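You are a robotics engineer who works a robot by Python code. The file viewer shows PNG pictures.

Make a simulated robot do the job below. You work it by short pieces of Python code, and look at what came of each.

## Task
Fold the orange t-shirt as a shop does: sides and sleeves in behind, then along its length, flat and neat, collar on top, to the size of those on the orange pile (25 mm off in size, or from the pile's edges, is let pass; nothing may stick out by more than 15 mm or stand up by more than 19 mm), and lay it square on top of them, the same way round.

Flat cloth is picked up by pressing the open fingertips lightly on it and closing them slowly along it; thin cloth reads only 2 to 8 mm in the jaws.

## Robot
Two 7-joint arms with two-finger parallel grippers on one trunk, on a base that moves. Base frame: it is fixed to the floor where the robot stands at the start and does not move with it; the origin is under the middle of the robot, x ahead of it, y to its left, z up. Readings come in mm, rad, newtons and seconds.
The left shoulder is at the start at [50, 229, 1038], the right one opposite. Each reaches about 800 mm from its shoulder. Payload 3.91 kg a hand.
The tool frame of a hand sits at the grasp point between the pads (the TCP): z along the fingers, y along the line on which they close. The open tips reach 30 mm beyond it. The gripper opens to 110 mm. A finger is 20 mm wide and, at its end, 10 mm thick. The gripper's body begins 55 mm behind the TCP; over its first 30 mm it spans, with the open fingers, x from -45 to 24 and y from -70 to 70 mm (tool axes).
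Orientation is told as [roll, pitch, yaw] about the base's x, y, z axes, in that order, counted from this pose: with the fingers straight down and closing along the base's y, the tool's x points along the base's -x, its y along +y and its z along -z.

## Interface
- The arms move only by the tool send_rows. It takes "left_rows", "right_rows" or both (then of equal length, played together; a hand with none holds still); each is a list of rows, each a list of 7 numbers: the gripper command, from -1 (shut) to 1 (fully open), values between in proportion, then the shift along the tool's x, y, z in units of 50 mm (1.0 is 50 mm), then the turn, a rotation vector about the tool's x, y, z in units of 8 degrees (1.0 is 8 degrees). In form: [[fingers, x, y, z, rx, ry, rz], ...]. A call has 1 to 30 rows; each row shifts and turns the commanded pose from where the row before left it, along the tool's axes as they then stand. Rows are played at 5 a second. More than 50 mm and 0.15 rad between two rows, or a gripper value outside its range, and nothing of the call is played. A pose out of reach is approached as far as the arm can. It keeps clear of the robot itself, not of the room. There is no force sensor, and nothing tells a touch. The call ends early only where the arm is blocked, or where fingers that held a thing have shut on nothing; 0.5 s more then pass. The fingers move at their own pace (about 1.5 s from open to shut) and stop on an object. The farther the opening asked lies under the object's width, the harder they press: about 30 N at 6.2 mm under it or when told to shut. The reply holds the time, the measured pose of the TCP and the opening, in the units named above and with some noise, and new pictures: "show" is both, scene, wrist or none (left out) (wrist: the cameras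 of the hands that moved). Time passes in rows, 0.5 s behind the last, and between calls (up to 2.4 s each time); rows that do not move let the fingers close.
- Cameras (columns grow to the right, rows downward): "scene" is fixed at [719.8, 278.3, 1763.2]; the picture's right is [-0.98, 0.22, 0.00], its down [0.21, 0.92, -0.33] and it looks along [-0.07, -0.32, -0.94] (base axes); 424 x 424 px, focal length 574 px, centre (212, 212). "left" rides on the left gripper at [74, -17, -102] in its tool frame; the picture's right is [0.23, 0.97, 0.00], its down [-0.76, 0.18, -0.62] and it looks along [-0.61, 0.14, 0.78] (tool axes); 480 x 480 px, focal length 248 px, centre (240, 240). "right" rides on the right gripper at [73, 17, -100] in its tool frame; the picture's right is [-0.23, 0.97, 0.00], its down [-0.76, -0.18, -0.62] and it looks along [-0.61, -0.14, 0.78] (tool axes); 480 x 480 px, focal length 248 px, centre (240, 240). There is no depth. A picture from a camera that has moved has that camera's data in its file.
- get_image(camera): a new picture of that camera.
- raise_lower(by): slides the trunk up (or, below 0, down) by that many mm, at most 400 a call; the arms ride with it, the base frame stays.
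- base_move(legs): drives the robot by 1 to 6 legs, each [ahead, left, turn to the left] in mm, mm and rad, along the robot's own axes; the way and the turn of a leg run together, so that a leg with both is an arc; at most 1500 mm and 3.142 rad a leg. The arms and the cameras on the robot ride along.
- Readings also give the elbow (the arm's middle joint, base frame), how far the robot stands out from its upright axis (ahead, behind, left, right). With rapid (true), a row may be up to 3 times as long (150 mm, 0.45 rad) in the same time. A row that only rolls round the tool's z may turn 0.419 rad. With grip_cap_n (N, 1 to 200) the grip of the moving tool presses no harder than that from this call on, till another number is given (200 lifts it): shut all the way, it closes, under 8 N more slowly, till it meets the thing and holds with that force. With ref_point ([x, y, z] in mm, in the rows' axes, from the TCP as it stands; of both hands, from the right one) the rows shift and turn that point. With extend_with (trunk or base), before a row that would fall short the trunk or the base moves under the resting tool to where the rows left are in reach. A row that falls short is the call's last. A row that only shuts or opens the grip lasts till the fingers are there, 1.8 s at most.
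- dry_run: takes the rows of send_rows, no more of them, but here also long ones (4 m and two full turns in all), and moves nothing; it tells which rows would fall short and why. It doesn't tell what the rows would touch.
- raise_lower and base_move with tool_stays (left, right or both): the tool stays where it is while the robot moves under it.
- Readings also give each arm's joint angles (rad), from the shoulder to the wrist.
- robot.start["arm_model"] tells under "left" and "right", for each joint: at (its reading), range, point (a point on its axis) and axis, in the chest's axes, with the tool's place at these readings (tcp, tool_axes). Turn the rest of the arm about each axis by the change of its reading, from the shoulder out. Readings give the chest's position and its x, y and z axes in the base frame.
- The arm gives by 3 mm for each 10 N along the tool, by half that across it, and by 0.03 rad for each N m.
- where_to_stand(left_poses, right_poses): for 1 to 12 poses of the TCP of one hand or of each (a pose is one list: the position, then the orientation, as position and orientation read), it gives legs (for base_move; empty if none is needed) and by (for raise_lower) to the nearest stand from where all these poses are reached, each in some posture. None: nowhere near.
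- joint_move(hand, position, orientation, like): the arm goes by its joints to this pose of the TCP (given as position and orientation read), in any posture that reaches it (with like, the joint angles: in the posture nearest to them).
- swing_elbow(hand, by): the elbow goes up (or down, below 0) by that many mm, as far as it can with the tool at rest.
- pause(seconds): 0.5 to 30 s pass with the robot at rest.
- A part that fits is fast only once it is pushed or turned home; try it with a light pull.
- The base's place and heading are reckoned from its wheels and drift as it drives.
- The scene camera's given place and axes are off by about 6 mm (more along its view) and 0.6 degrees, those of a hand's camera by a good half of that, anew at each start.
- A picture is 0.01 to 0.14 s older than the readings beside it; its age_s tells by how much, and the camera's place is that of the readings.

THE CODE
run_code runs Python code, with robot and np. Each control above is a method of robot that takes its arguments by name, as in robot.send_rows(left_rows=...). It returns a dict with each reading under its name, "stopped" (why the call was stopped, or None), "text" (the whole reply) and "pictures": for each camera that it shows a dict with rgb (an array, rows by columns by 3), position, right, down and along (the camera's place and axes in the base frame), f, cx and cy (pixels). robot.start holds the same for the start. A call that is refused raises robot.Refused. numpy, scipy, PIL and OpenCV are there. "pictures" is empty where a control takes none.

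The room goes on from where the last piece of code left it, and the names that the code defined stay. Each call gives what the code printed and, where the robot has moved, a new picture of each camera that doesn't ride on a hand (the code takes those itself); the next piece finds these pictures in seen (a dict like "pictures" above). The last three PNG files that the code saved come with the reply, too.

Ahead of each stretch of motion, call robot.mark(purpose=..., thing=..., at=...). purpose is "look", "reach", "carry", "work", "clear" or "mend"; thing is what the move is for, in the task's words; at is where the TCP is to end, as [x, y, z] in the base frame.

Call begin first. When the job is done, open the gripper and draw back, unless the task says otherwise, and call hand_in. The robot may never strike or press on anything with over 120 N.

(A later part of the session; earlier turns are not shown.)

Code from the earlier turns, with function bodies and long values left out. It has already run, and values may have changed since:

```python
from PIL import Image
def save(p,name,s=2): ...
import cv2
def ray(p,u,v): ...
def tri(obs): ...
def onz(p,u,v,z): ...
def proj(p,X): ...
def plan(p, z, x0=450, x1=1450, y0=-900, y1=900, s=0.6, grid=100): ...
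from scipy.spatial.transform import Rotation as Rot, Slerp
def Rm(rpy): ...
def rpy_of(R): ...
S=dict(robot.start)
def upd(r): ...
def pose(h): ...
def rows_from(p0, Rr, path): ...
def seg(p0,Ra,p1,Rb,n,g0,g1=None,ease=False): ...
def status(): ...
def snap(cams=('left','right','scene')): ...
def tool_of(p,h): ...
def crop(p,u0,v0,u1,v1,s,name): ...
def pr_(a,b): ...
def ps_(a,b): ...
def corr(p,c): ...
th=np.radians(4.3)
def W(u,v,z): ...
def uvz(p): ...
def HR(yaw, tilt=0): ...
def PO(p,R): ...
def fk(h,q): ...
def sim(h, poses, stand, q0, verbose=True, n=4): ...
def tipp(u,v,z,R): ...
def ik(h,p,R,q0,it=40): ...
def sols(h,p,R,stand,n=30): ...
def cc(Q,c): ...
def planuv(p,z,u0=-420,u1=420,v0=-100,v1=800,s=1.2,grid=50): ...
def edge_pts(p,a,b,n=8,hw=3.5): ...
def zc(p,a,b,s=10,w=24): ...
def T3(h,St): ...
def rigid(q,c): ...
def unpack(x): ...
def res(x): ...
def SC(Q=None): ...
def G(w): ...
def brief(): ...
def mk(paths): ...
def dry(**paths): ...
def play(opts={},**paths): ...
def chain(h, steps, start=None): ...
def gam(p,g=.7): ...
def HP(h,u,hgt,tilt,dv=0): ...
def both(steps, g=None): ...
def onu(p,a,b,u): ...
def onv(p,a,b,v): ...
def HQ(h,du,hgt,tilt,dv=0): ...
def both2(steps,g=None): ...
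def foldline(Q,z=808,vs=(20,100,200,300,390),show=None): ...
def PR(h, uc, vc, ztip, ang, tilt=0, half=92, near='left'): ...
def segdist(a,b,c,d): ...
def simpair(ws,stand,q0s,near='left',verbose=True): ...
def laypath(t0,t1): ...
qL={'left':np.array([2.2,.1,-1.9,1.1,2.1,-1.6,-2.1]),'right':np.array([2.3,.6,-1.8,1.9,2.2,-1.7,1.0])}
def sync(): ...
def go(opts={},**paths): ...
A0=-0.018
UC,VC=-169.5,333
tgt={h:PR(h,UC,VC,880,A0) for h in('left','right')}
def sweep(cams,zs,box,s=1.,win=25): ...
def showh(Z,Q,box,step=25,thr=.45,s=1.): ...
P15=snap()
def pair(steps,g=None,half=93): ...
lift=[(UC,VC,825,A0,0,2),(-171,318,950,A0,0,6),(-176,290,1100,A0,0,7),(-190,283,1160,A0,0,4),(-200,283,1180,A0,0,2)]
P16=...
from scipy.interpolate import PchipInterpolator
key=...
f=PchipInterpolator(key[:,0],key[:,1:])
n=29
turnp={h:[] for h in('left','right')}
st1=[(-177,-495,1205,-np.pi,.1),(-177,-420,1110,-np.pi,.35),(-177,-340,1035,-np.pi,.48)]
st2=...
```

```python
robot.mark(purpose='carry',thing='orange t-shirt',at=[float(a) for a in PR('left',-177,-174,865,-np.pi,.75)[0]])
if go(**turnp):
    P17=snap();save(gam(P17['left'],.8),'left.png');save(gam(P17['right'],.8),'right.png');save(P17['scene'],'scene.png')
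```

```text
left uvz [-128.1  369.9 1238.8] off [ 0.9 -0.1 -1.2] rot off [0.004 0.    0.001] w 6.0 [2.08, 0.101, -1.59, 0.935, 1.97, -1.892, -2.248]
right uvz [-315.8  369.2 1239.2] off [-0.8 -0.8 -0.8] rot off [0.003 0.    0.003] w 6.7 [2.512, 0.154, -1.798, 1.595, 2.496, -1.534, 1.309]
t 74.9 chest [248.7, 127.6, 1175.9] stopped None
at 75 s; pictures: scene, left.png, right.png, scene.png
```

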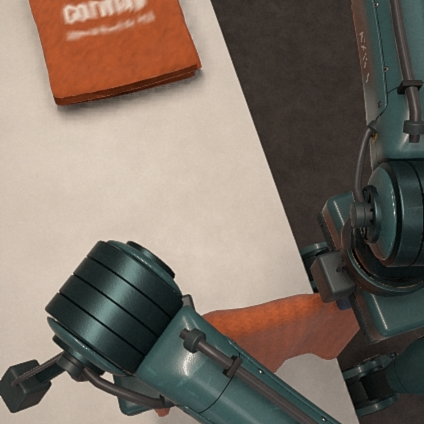

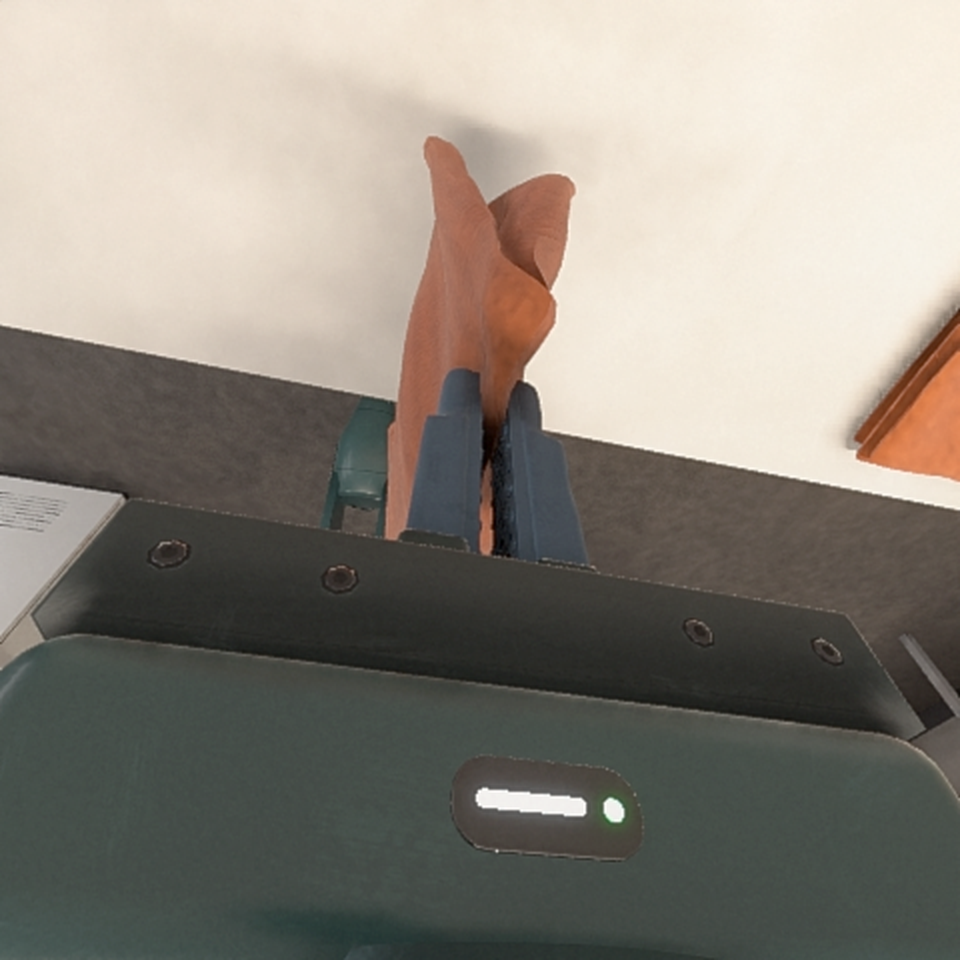

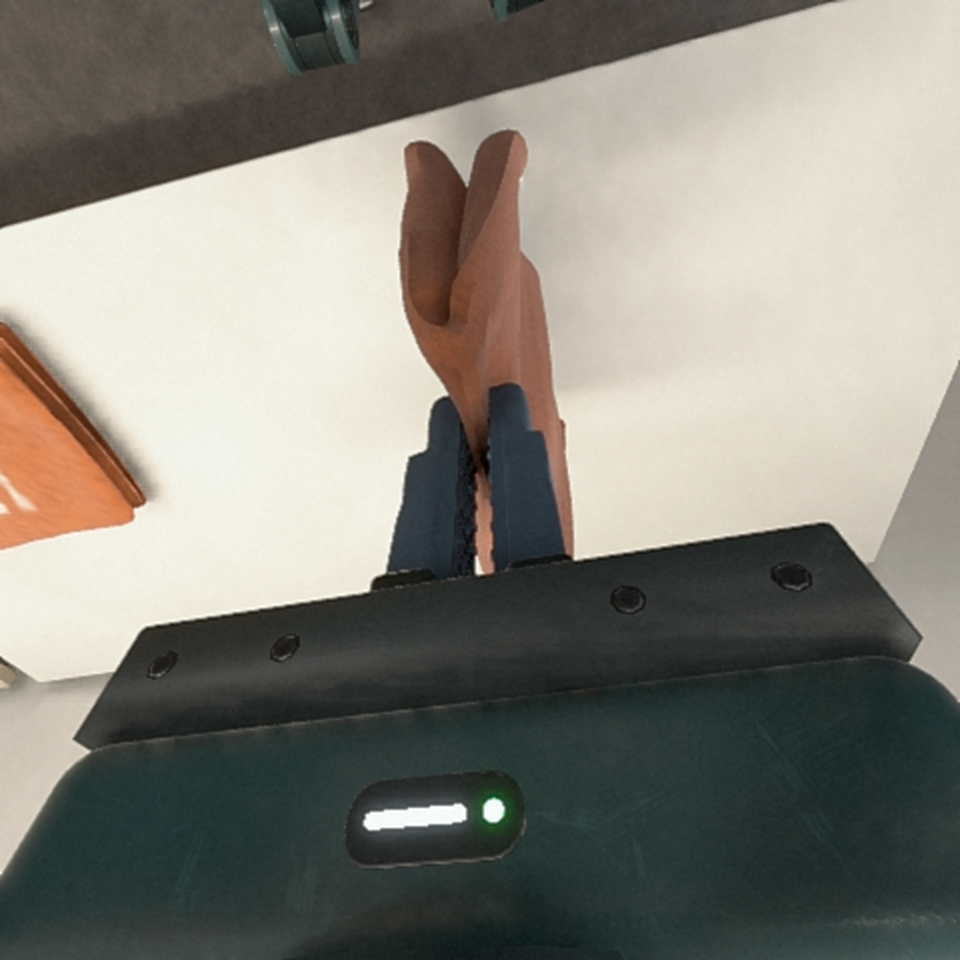

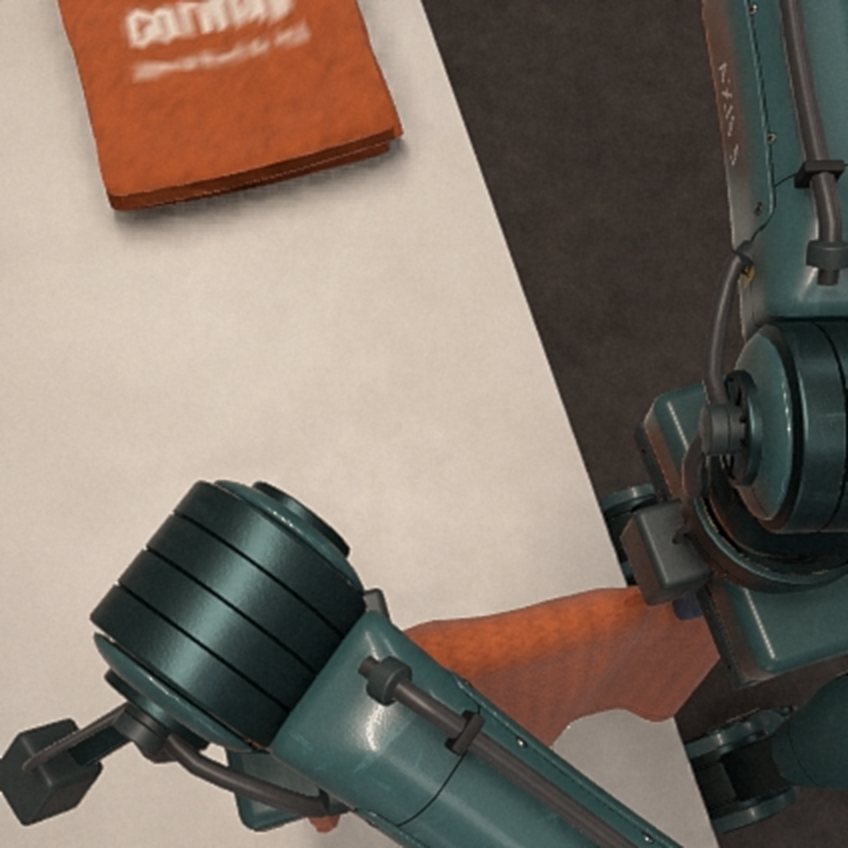

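```python
def drive(u,v,**kw):
    b=W(u,v,0);x,y,hd=S['robot x, y, heading'];turn=th-hd
    d=Rot.from_euler('z',-(hd+turn/2)).as_matrix()@np.array([b[0]-x,b[1]-y,0])
    r=upd(robot.base_move(legs=[[float(d[0]),float(d[1]),float(turn if abs(turn)>.01 else 0)]],**kw));print(r['stopped'],S['robot x, y, heading'],uvz(S['chest position']));return r
drive(-618,-395)
P18=snap();sync();brief()
save(gam(P18['left'],.8),'left.png');save(gam(P18['right'],.8),'right.png')
Image.fromarray(np.hstack([planuv(cc(P18,c),850,-400,40,-580,-80,1.5) for c in('left','right')])).save('plan.png')
```

```text
None [320.5, -633.3, 0.069] [-622.719 -425.006 1175.9  ]
left uvz [-110.3 -395.  1239. ] off [0. 0. 0.] rot off [0. 0. 0.] w 6.0 [2.08, 0.101, -1.59, 0.935, 1.97, -1.892, -2.246]
right uvz [-298.  -395.2 1239.5] off [0. 0. 0.] rot off [0. 0. 0.] w 6.7 [2.512, 0.154, -1.798, 1.595, 2.496, -1.534, 1.307]
t 83.0 chest [323.5, -632.1, 1175.9] stopped None
at 83 s; pictures: scene, left.png, right.png, plan.png
```

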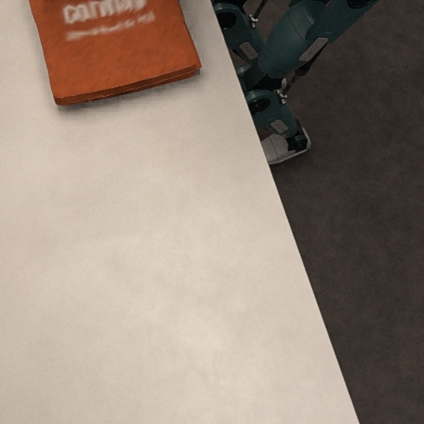

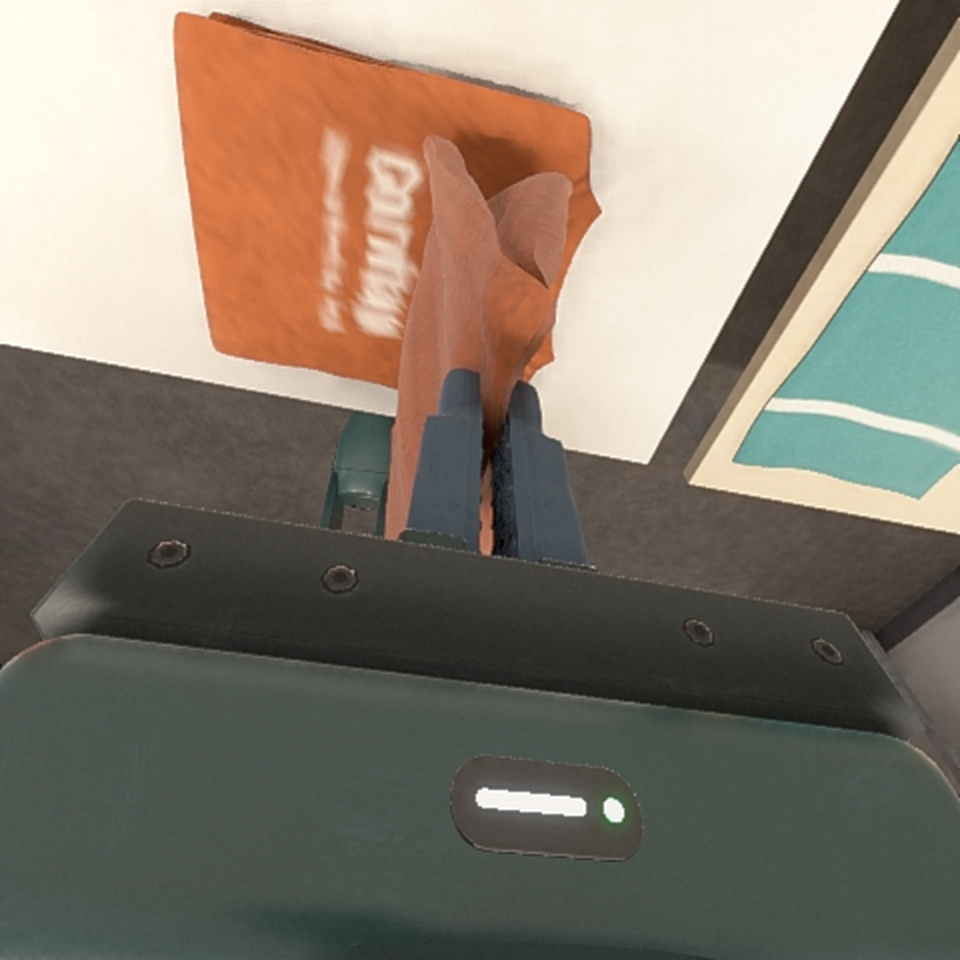

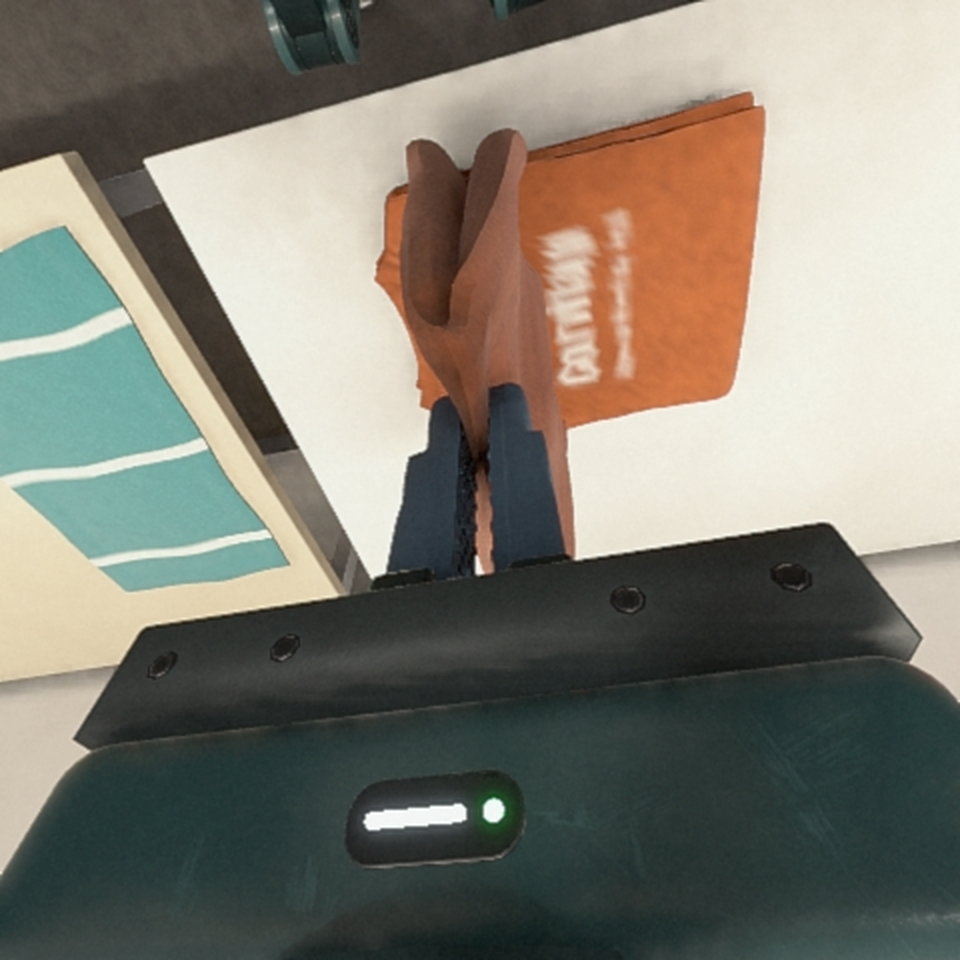

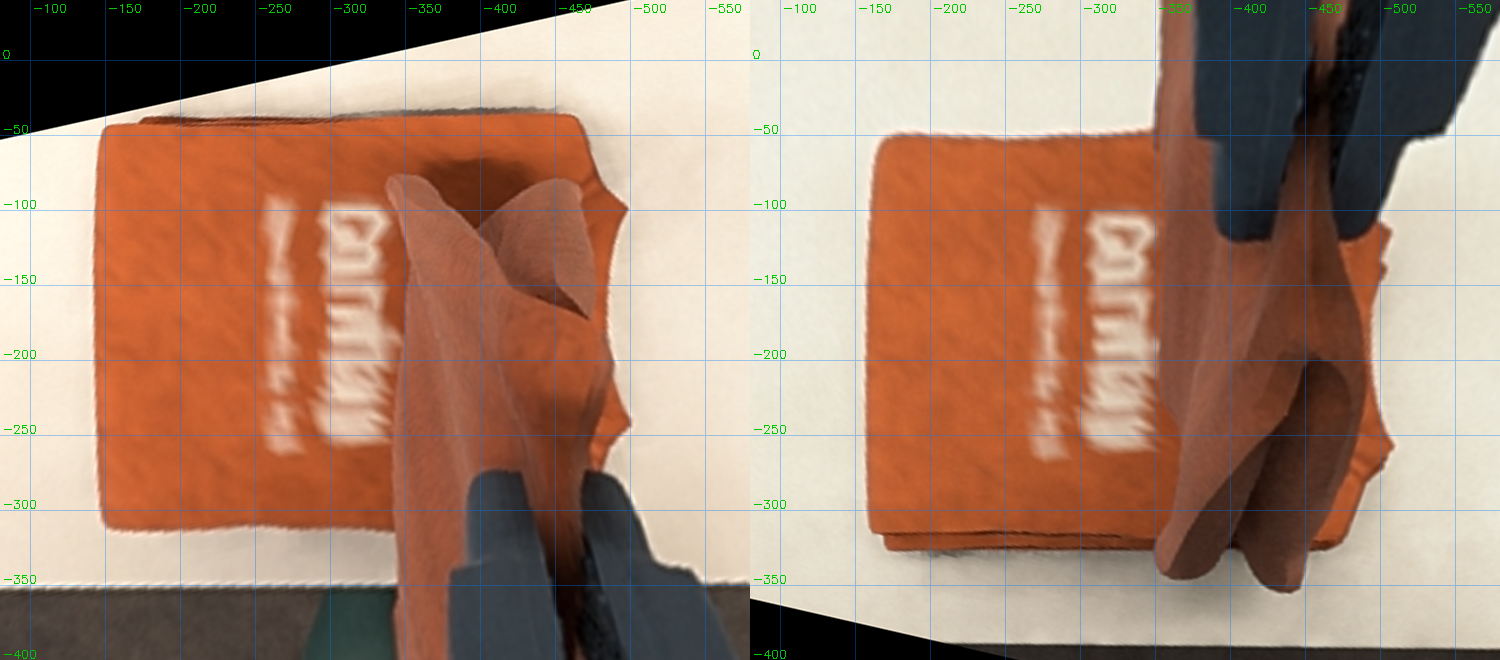

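```python
ZPILE=850.;UP=-178
def lp(steps,g=None,half=93,uc=None):return pair([((uc or UP),v,ZPILE+h,-np.pi,t,n) for v,h,t,n in steps],g,half)
out=[(-192,-450,1207,-np.pi,.22,3),(-184,-520,1195,-np.pi,.45,4),(-179,-548,1168,-np.pi,.5,3)]
sA=[(-548,298,.5,2),(-520,283,.5,3),(-450,268,.5,5),(-350,212,.52,7)]
pa=pair(out+[(UP,v,ZPILE+h,-np.pi,t,n) for v,h,t,n in sA])
print(robot.dry_run(**mk(pa))['text'])
```

```text
every row is in reach
at 84 s; pictures: scene
```

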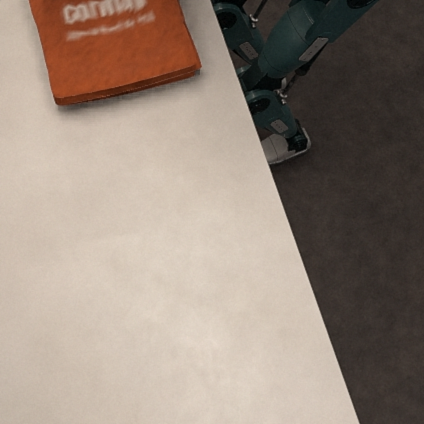

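```python
if go(**pair(out+[(UP,-548,ZPILE+298,-np.pi,.5,2)])):
    P19=snap();save(gam(P19['left'],.8),'left.png');save(gam(P19['right'],.8),'right.png')
```

```text
left uvz [ -84.6 -533.9 1173.8] off [ 0.4 -0.2 -0.5] rot off [-0.     0.004 -0.001] w 5.8 [1.84, -0.021, -1.445, 0.864, 2.002, -1.431, -2.199]
right uvz [-270.4 -533.2 1173.8] off [ 0.6  0.4 -0.5] rot off [ 0.001  0.002 -0.002] w 6.4 [2.491, 0.243, -2.032, 1.824, 2.262, -1.749, 1.236]
t 87.8 chest [323.9, -632.4, 1175.7] stopped None
at 88 s; pictures: scene, left.png, right.png
```

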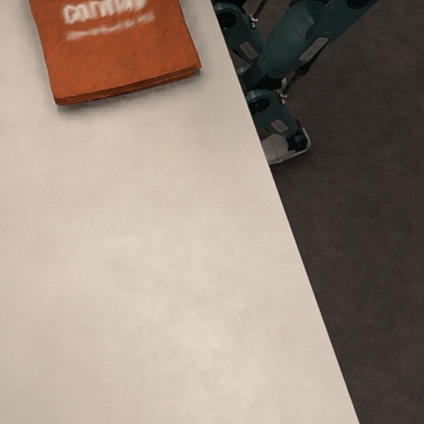

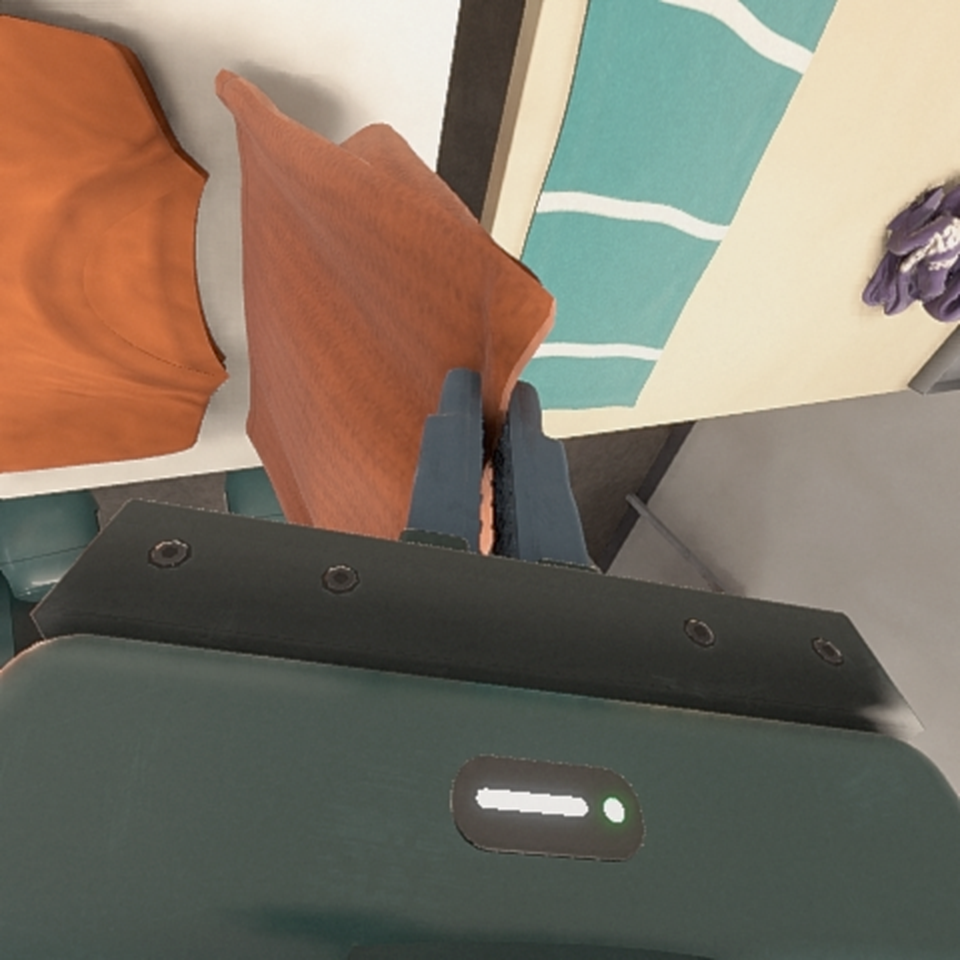

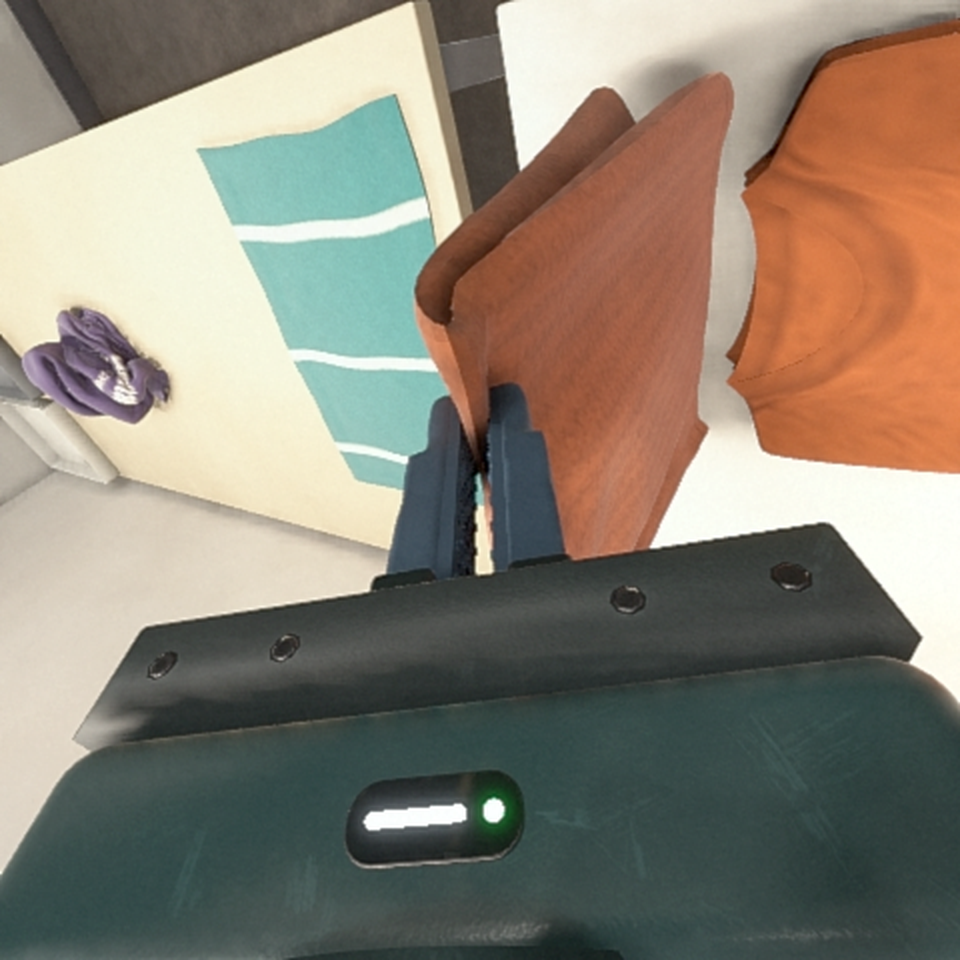

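```python
l19,r19=cc(P19,'left'),cc(P19,'right')
for nm,a,b_ in[('far hem',(218,75),(708,429)),('near hem',(247,432),(724,74)),('pile far tip',(208,177),(727,381)),('pile near tip',(228,377),(741,193)),('pile far sh',(125,47),(762,451)),('pile near sh',(194,447),(820,68))]:
    x,e=tri([(l19,a[0]/2,a[1]/2),(r19,b_[0]/2,b_[1]/2)]);print(nm,uvz(x).round(0),e)
```

```text
far hem [ -45. -523.  820.] [4.3, 4.3]
near hem [-321. -525.  822.] [6.2, 6.2]
pile far tip [-102. -510.  827.] [3.5, 3.5]
pile near tip [-253. -510.  833.] [4.1, 4.1]
pile far sh [ -40. -474.  841.] [4.0, 4.0]
pile near sh [-315. -475.  845.] [2.8, 2.8]
at 88 s; pictures: none, as the robot has not moved
```

```python
sA=[(-530,298,.5,2),(-450,290,.5,6),(-400,265,.5,3),(-345,220,.52,4),(-335,210,.52,2)]
if go(**lp(sA)):
    P20=snap();save(gam(P20['left'],.8),'left.png');save(gam(P20['right'],.8),'right.png')
```

```text
left uvz [ -84.9 -320.3 1085.4] off [ 0.1 -0.2 -0.6] rot off [ 0.003  0.    -0.001] w 5.8 [1.669, 0.627, -1.485, 1.396, 1.993, -1.36, -2.372]
right uvz [-270.1 -320.2 1085.8] off [ 0.9 -0.1 -0.2] rot off [ 0.    -0.004  0.004] w 6.4 [2.073, -0.403, -1.848, 1.175, 2.122, -1.866, 1.431]
t 92.5 chest [323.9, -632.4, 1175.8] stopped None
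at 93 s; pictures: scene, left.png, right.png
```

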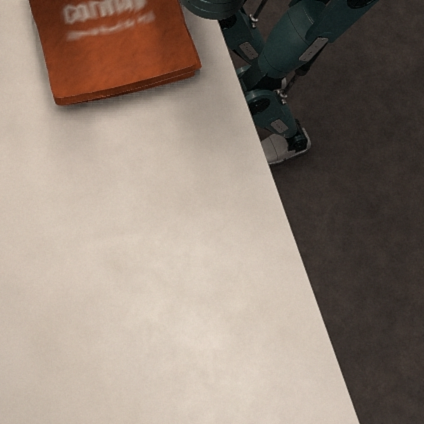

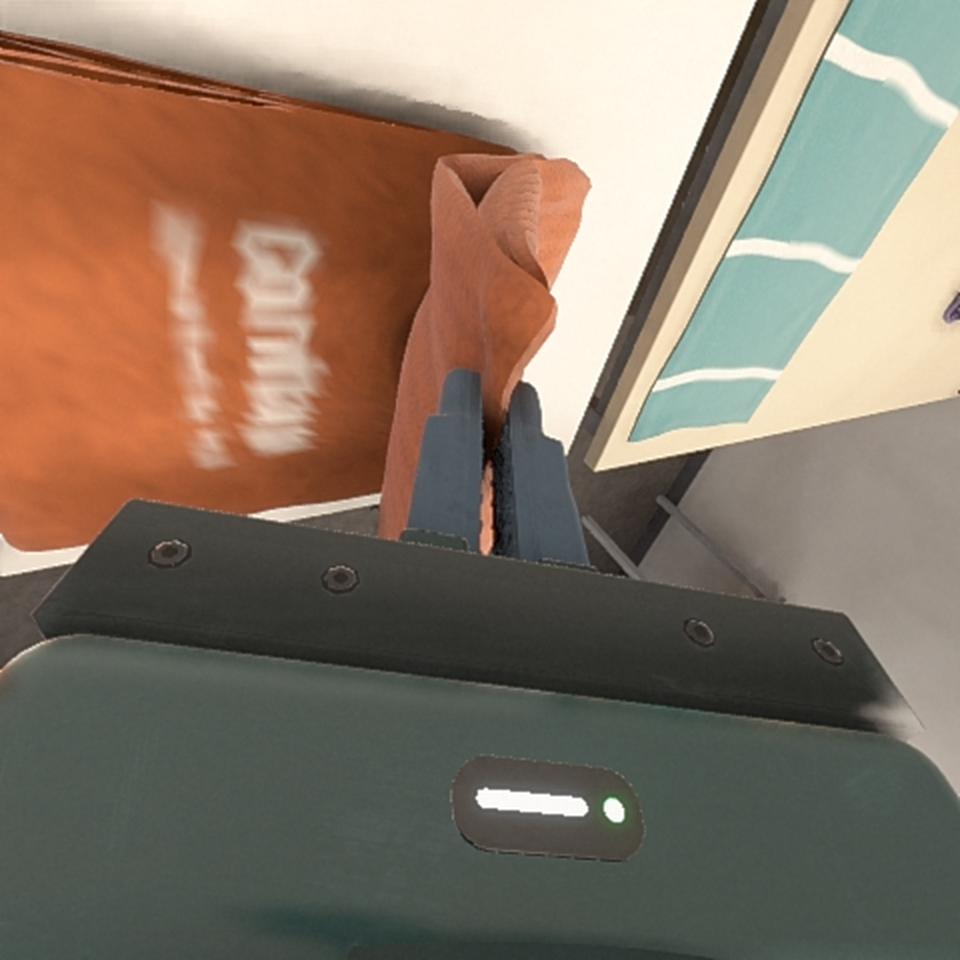

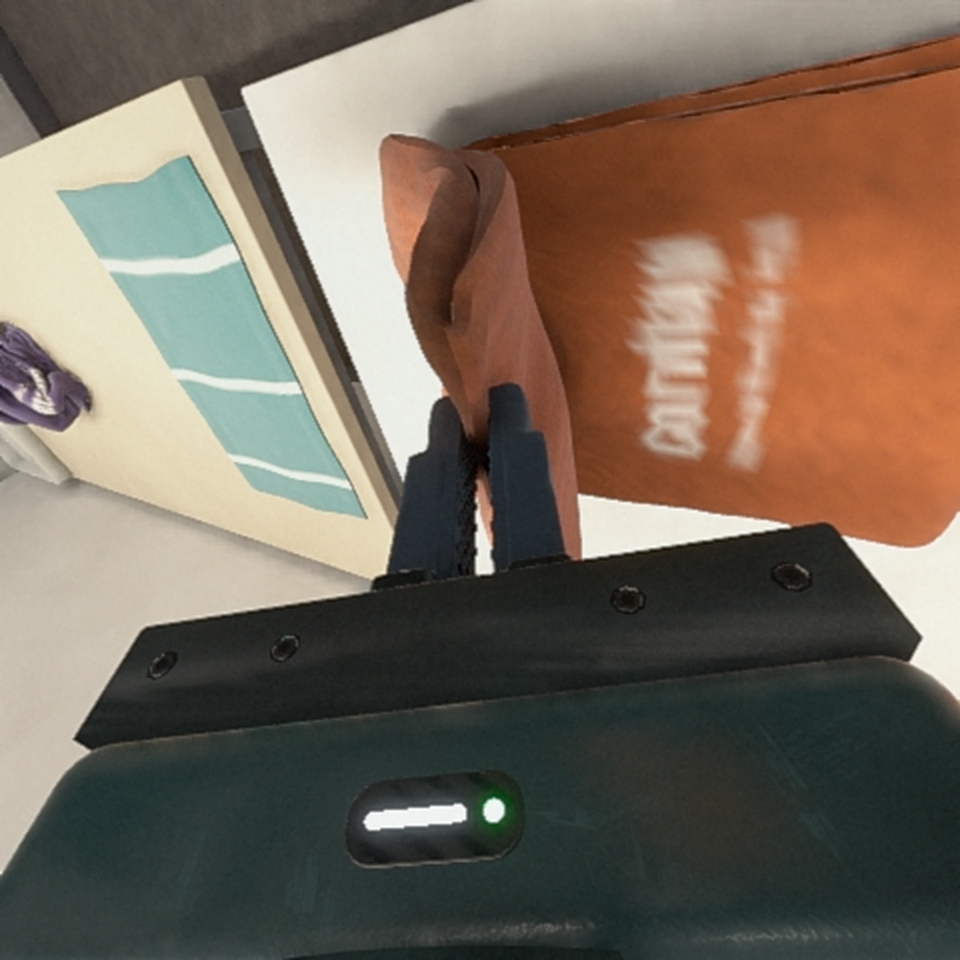

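```python
x,y,hd=S['robot x, y, heading'];print(uvz([x,y]))
r=upd(robot.base_move(legs=[[4.,262.,0.]],tool_stays='both'));print(r['stopped'],S['robot x, y, heading'],uvz(S['chest position']))
P21=snap();brief();sync()
save(gam(P21['left'],.8),'left.png');save(gam(P21['right'],.8),'right.png')
Image.fromarray(np.hstack([planuv(cc(P21,c),850,-400,40,-580,-80,1.5) for c in('left','right')])).save('plan.png')
```

```text
[-625.808 -426.077    0.   ]
None [309.5, -379.3, 0.061] [-616.802 -168.928 1175.8  ]
left uvz [ -86.1 -331.9 1085.8] off [ -1.1 -11.8  -0.2] rot off [ 0.003 -0.002 -0.01 ] w 5.8 [1.696, -0.101, -1.51, 0.888, 1.922, -1.251, -2.171]
right uvz [-271.2 -329.3 1085.7] off [-0.2 -9.2 -0.3] rot off [-0.     0.002 -0.008] w 6.4 [2.182, 0.44, -1.95, 2.054, 1.962, -1.772, 1.433]
t 98.8 chest [310.2, -376.3, 1175.8] stopped None
at 99 s; pictures: scene, left.png, right.png, plan.png
```

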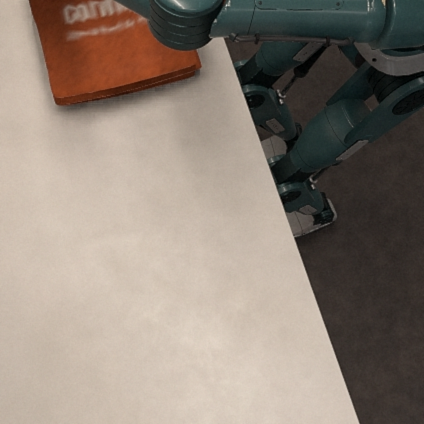

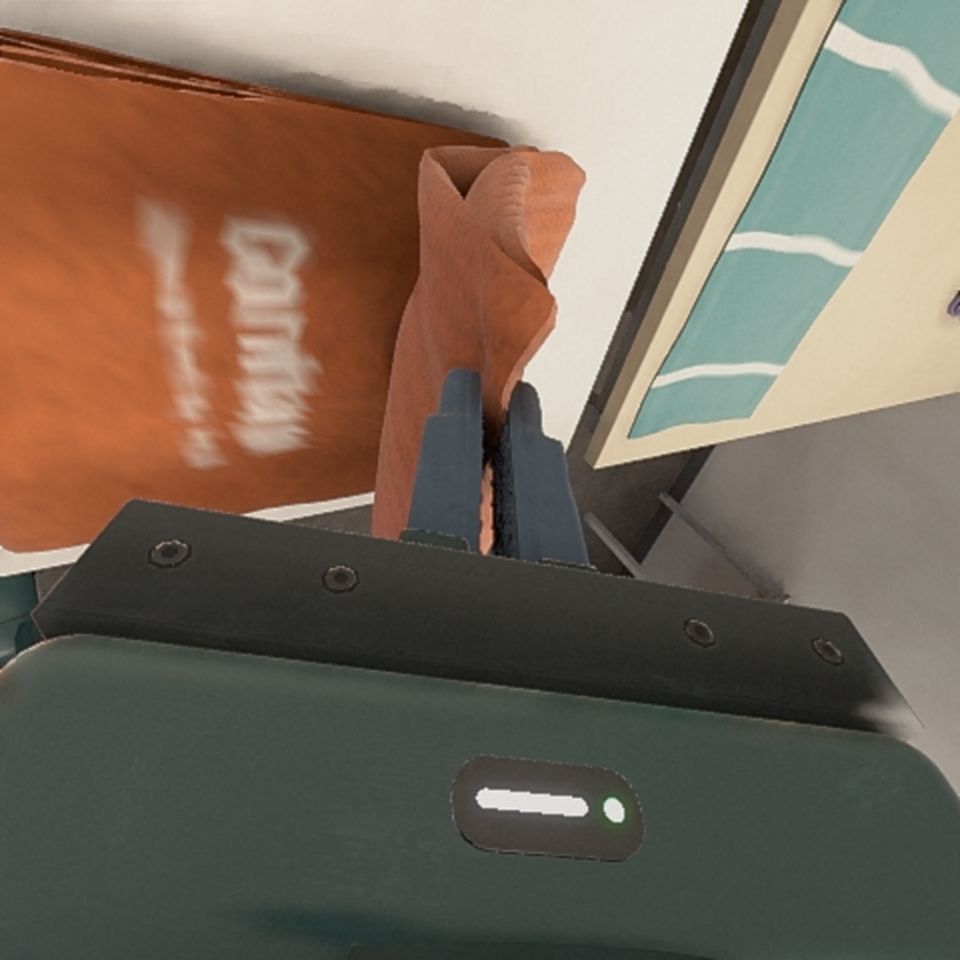

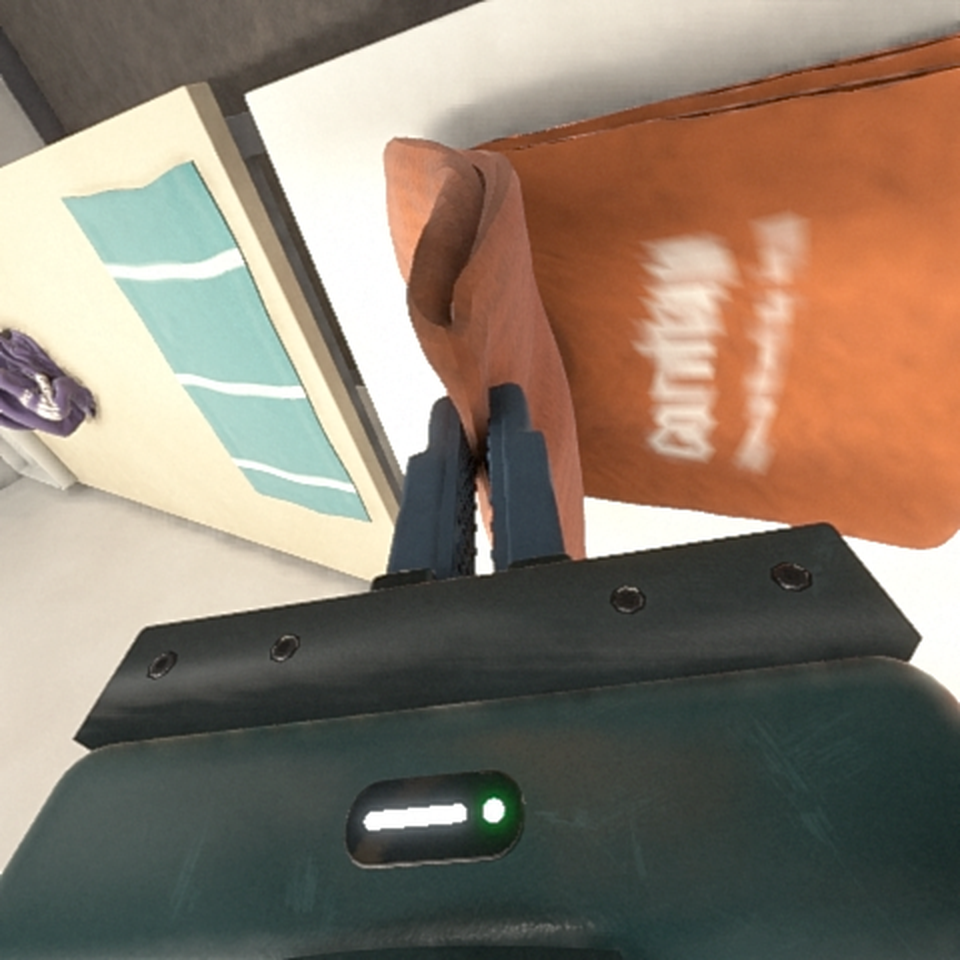

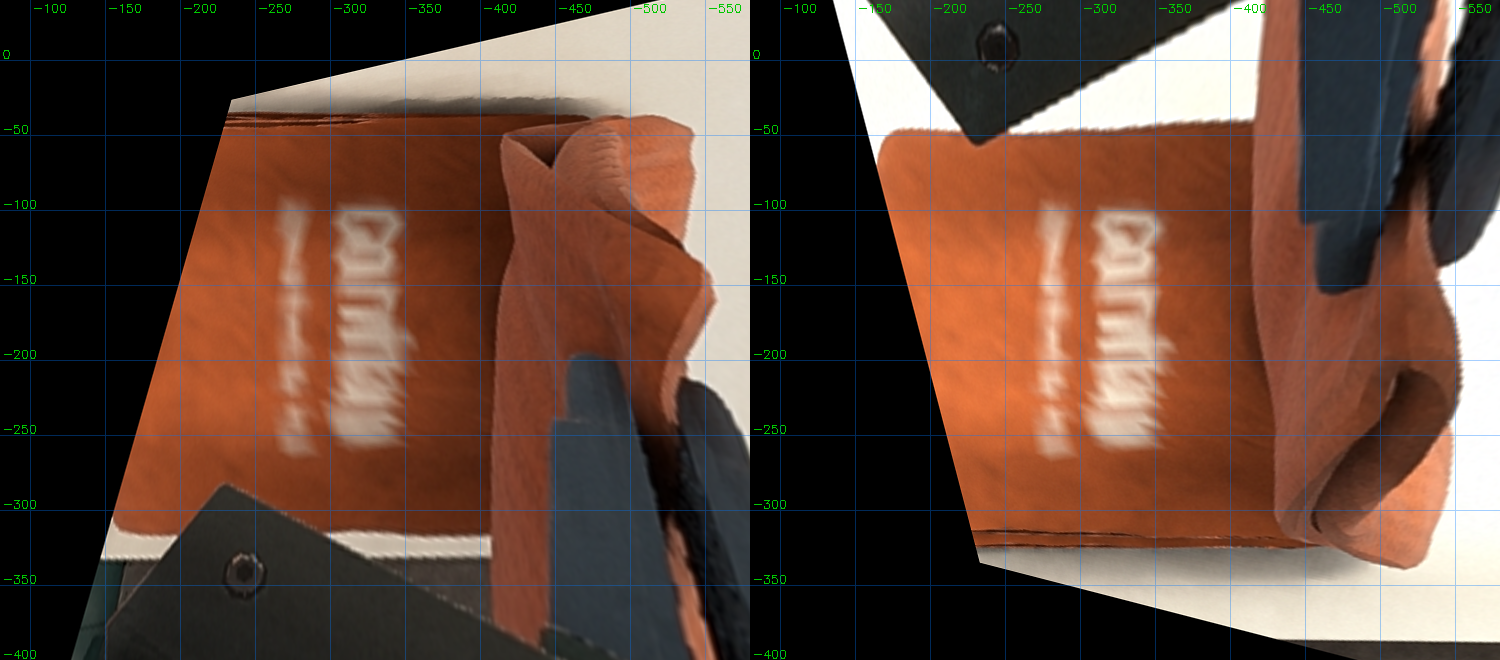

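```python
crop(gam(P21['right']),170,50,300,190,7,'right.png');crop(gam(P21['left']),190,55,310,185,7,'left.png')
Image.fromarray(np.hstack([cv2.resize(gam(Q['right'])['rgb'][50:200,180:300],None,fx=4,fy=4,interpolation=cv2.INTER_CUBIC) for Q in(P16,P17,P18)])).save('hang.png')
```

```text
at 99 s; pictures: right.png, left.png, hang.png
```

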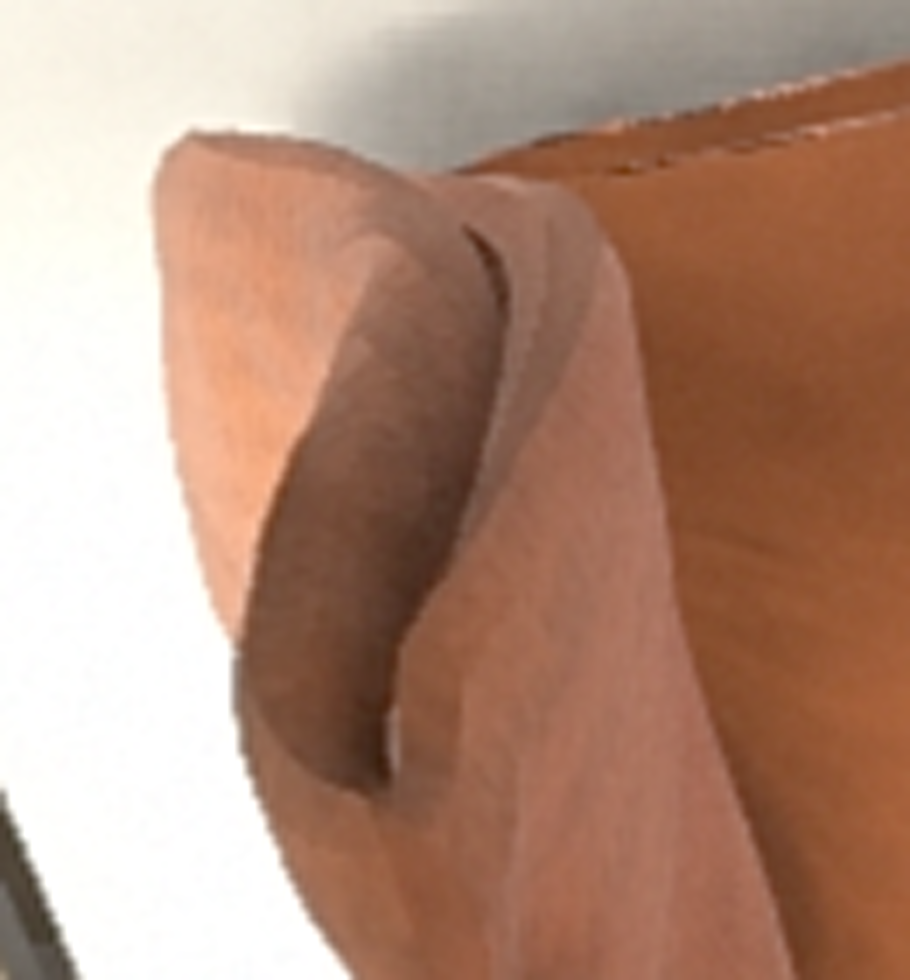

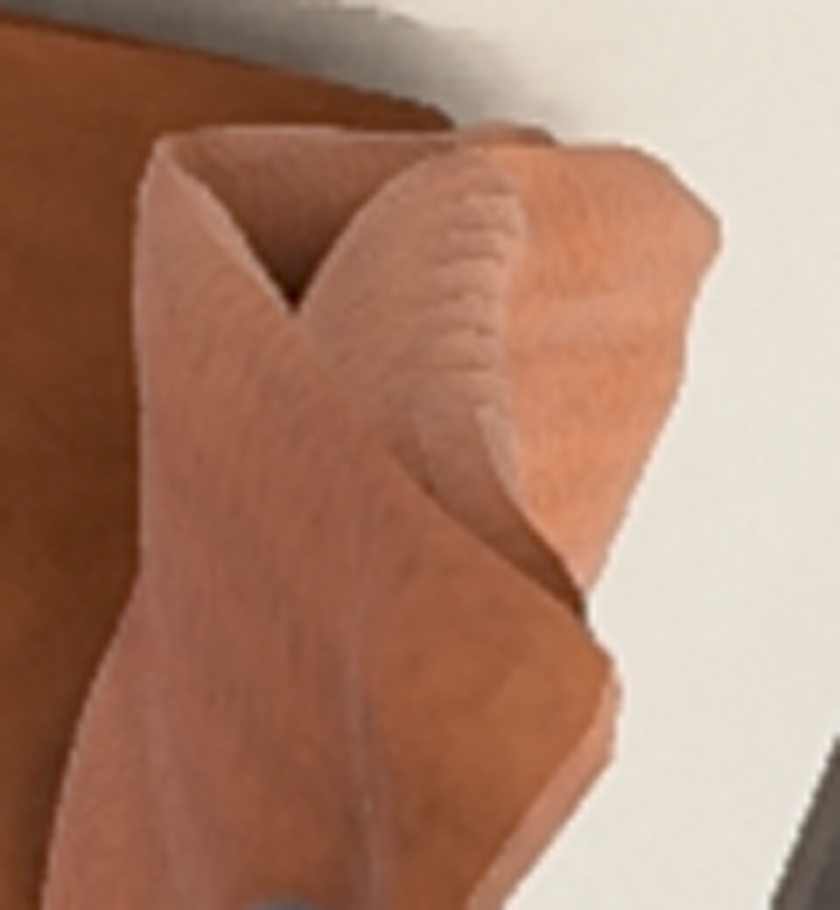

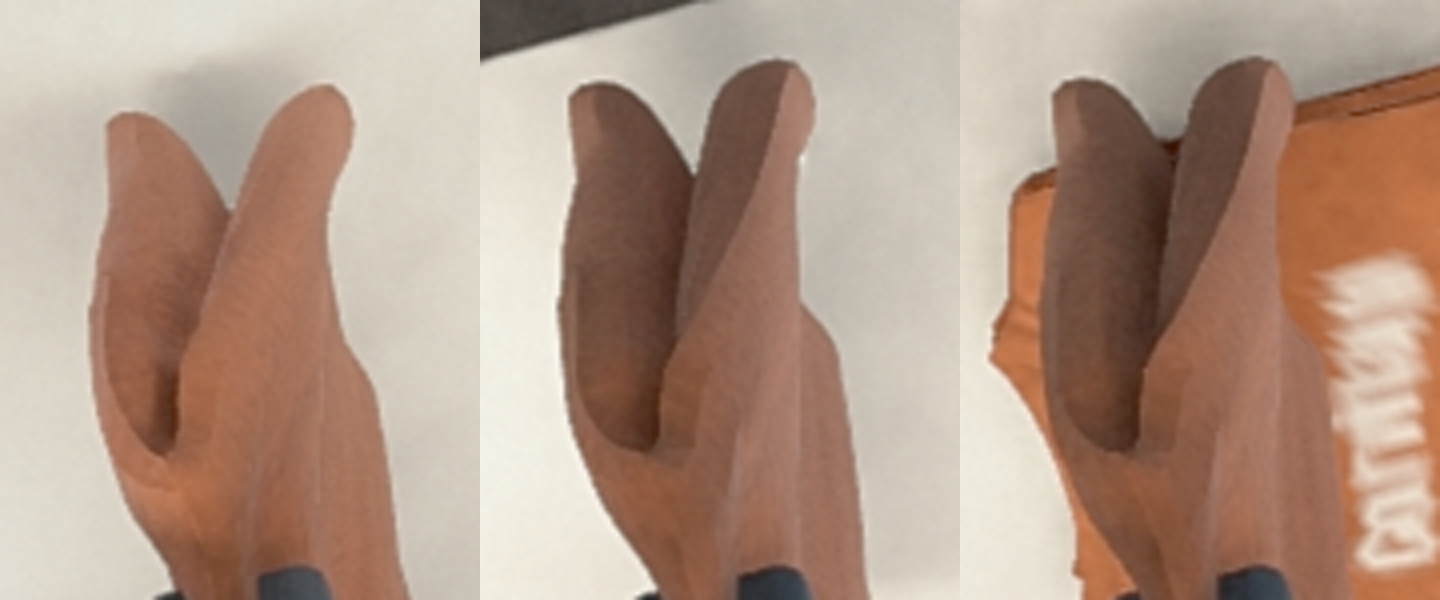

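```python
sB=[(-325,197,.54,2),(-285,155,.6,3),(-245,100,.67,4),(-220,52,.73,4),(-210,28,.75,3)]
if go(**lp(sB,uc=-175)):
    P22=snap();save(gam(P22['left'],.8),'left.png');save(gam(P22['right'],.8),'right.png')
    Image.fromarray(np.hstack([planuv(cc(P22,c),865,-400,40,-580,-80,1.5) for c in('left','right')])).save('plan.png')
```

```text
left uvz [ -81.8 -190.2  900.4] off [ 0.2 -0.7  0.4] rot off [ 0.005  0.004 -0.001] w 6.0 [1.257, 0.398, -1.501, 1.267, 1.888, -0.902, -2.491]
right uvz [-268.4 -190.   900.3] off [-0.4 -0.5  0.3] rot off [-0.001 -0.     0.002] w 6.4 [1.719, -0.255, -2.168, 1.503, 1.833, -1.709, 1.616]
t 102.4 chest [310.2, -376.4, 1175.3] stopped None
at 102 s; pictures: scene, left.png, right.png, plan.png
```

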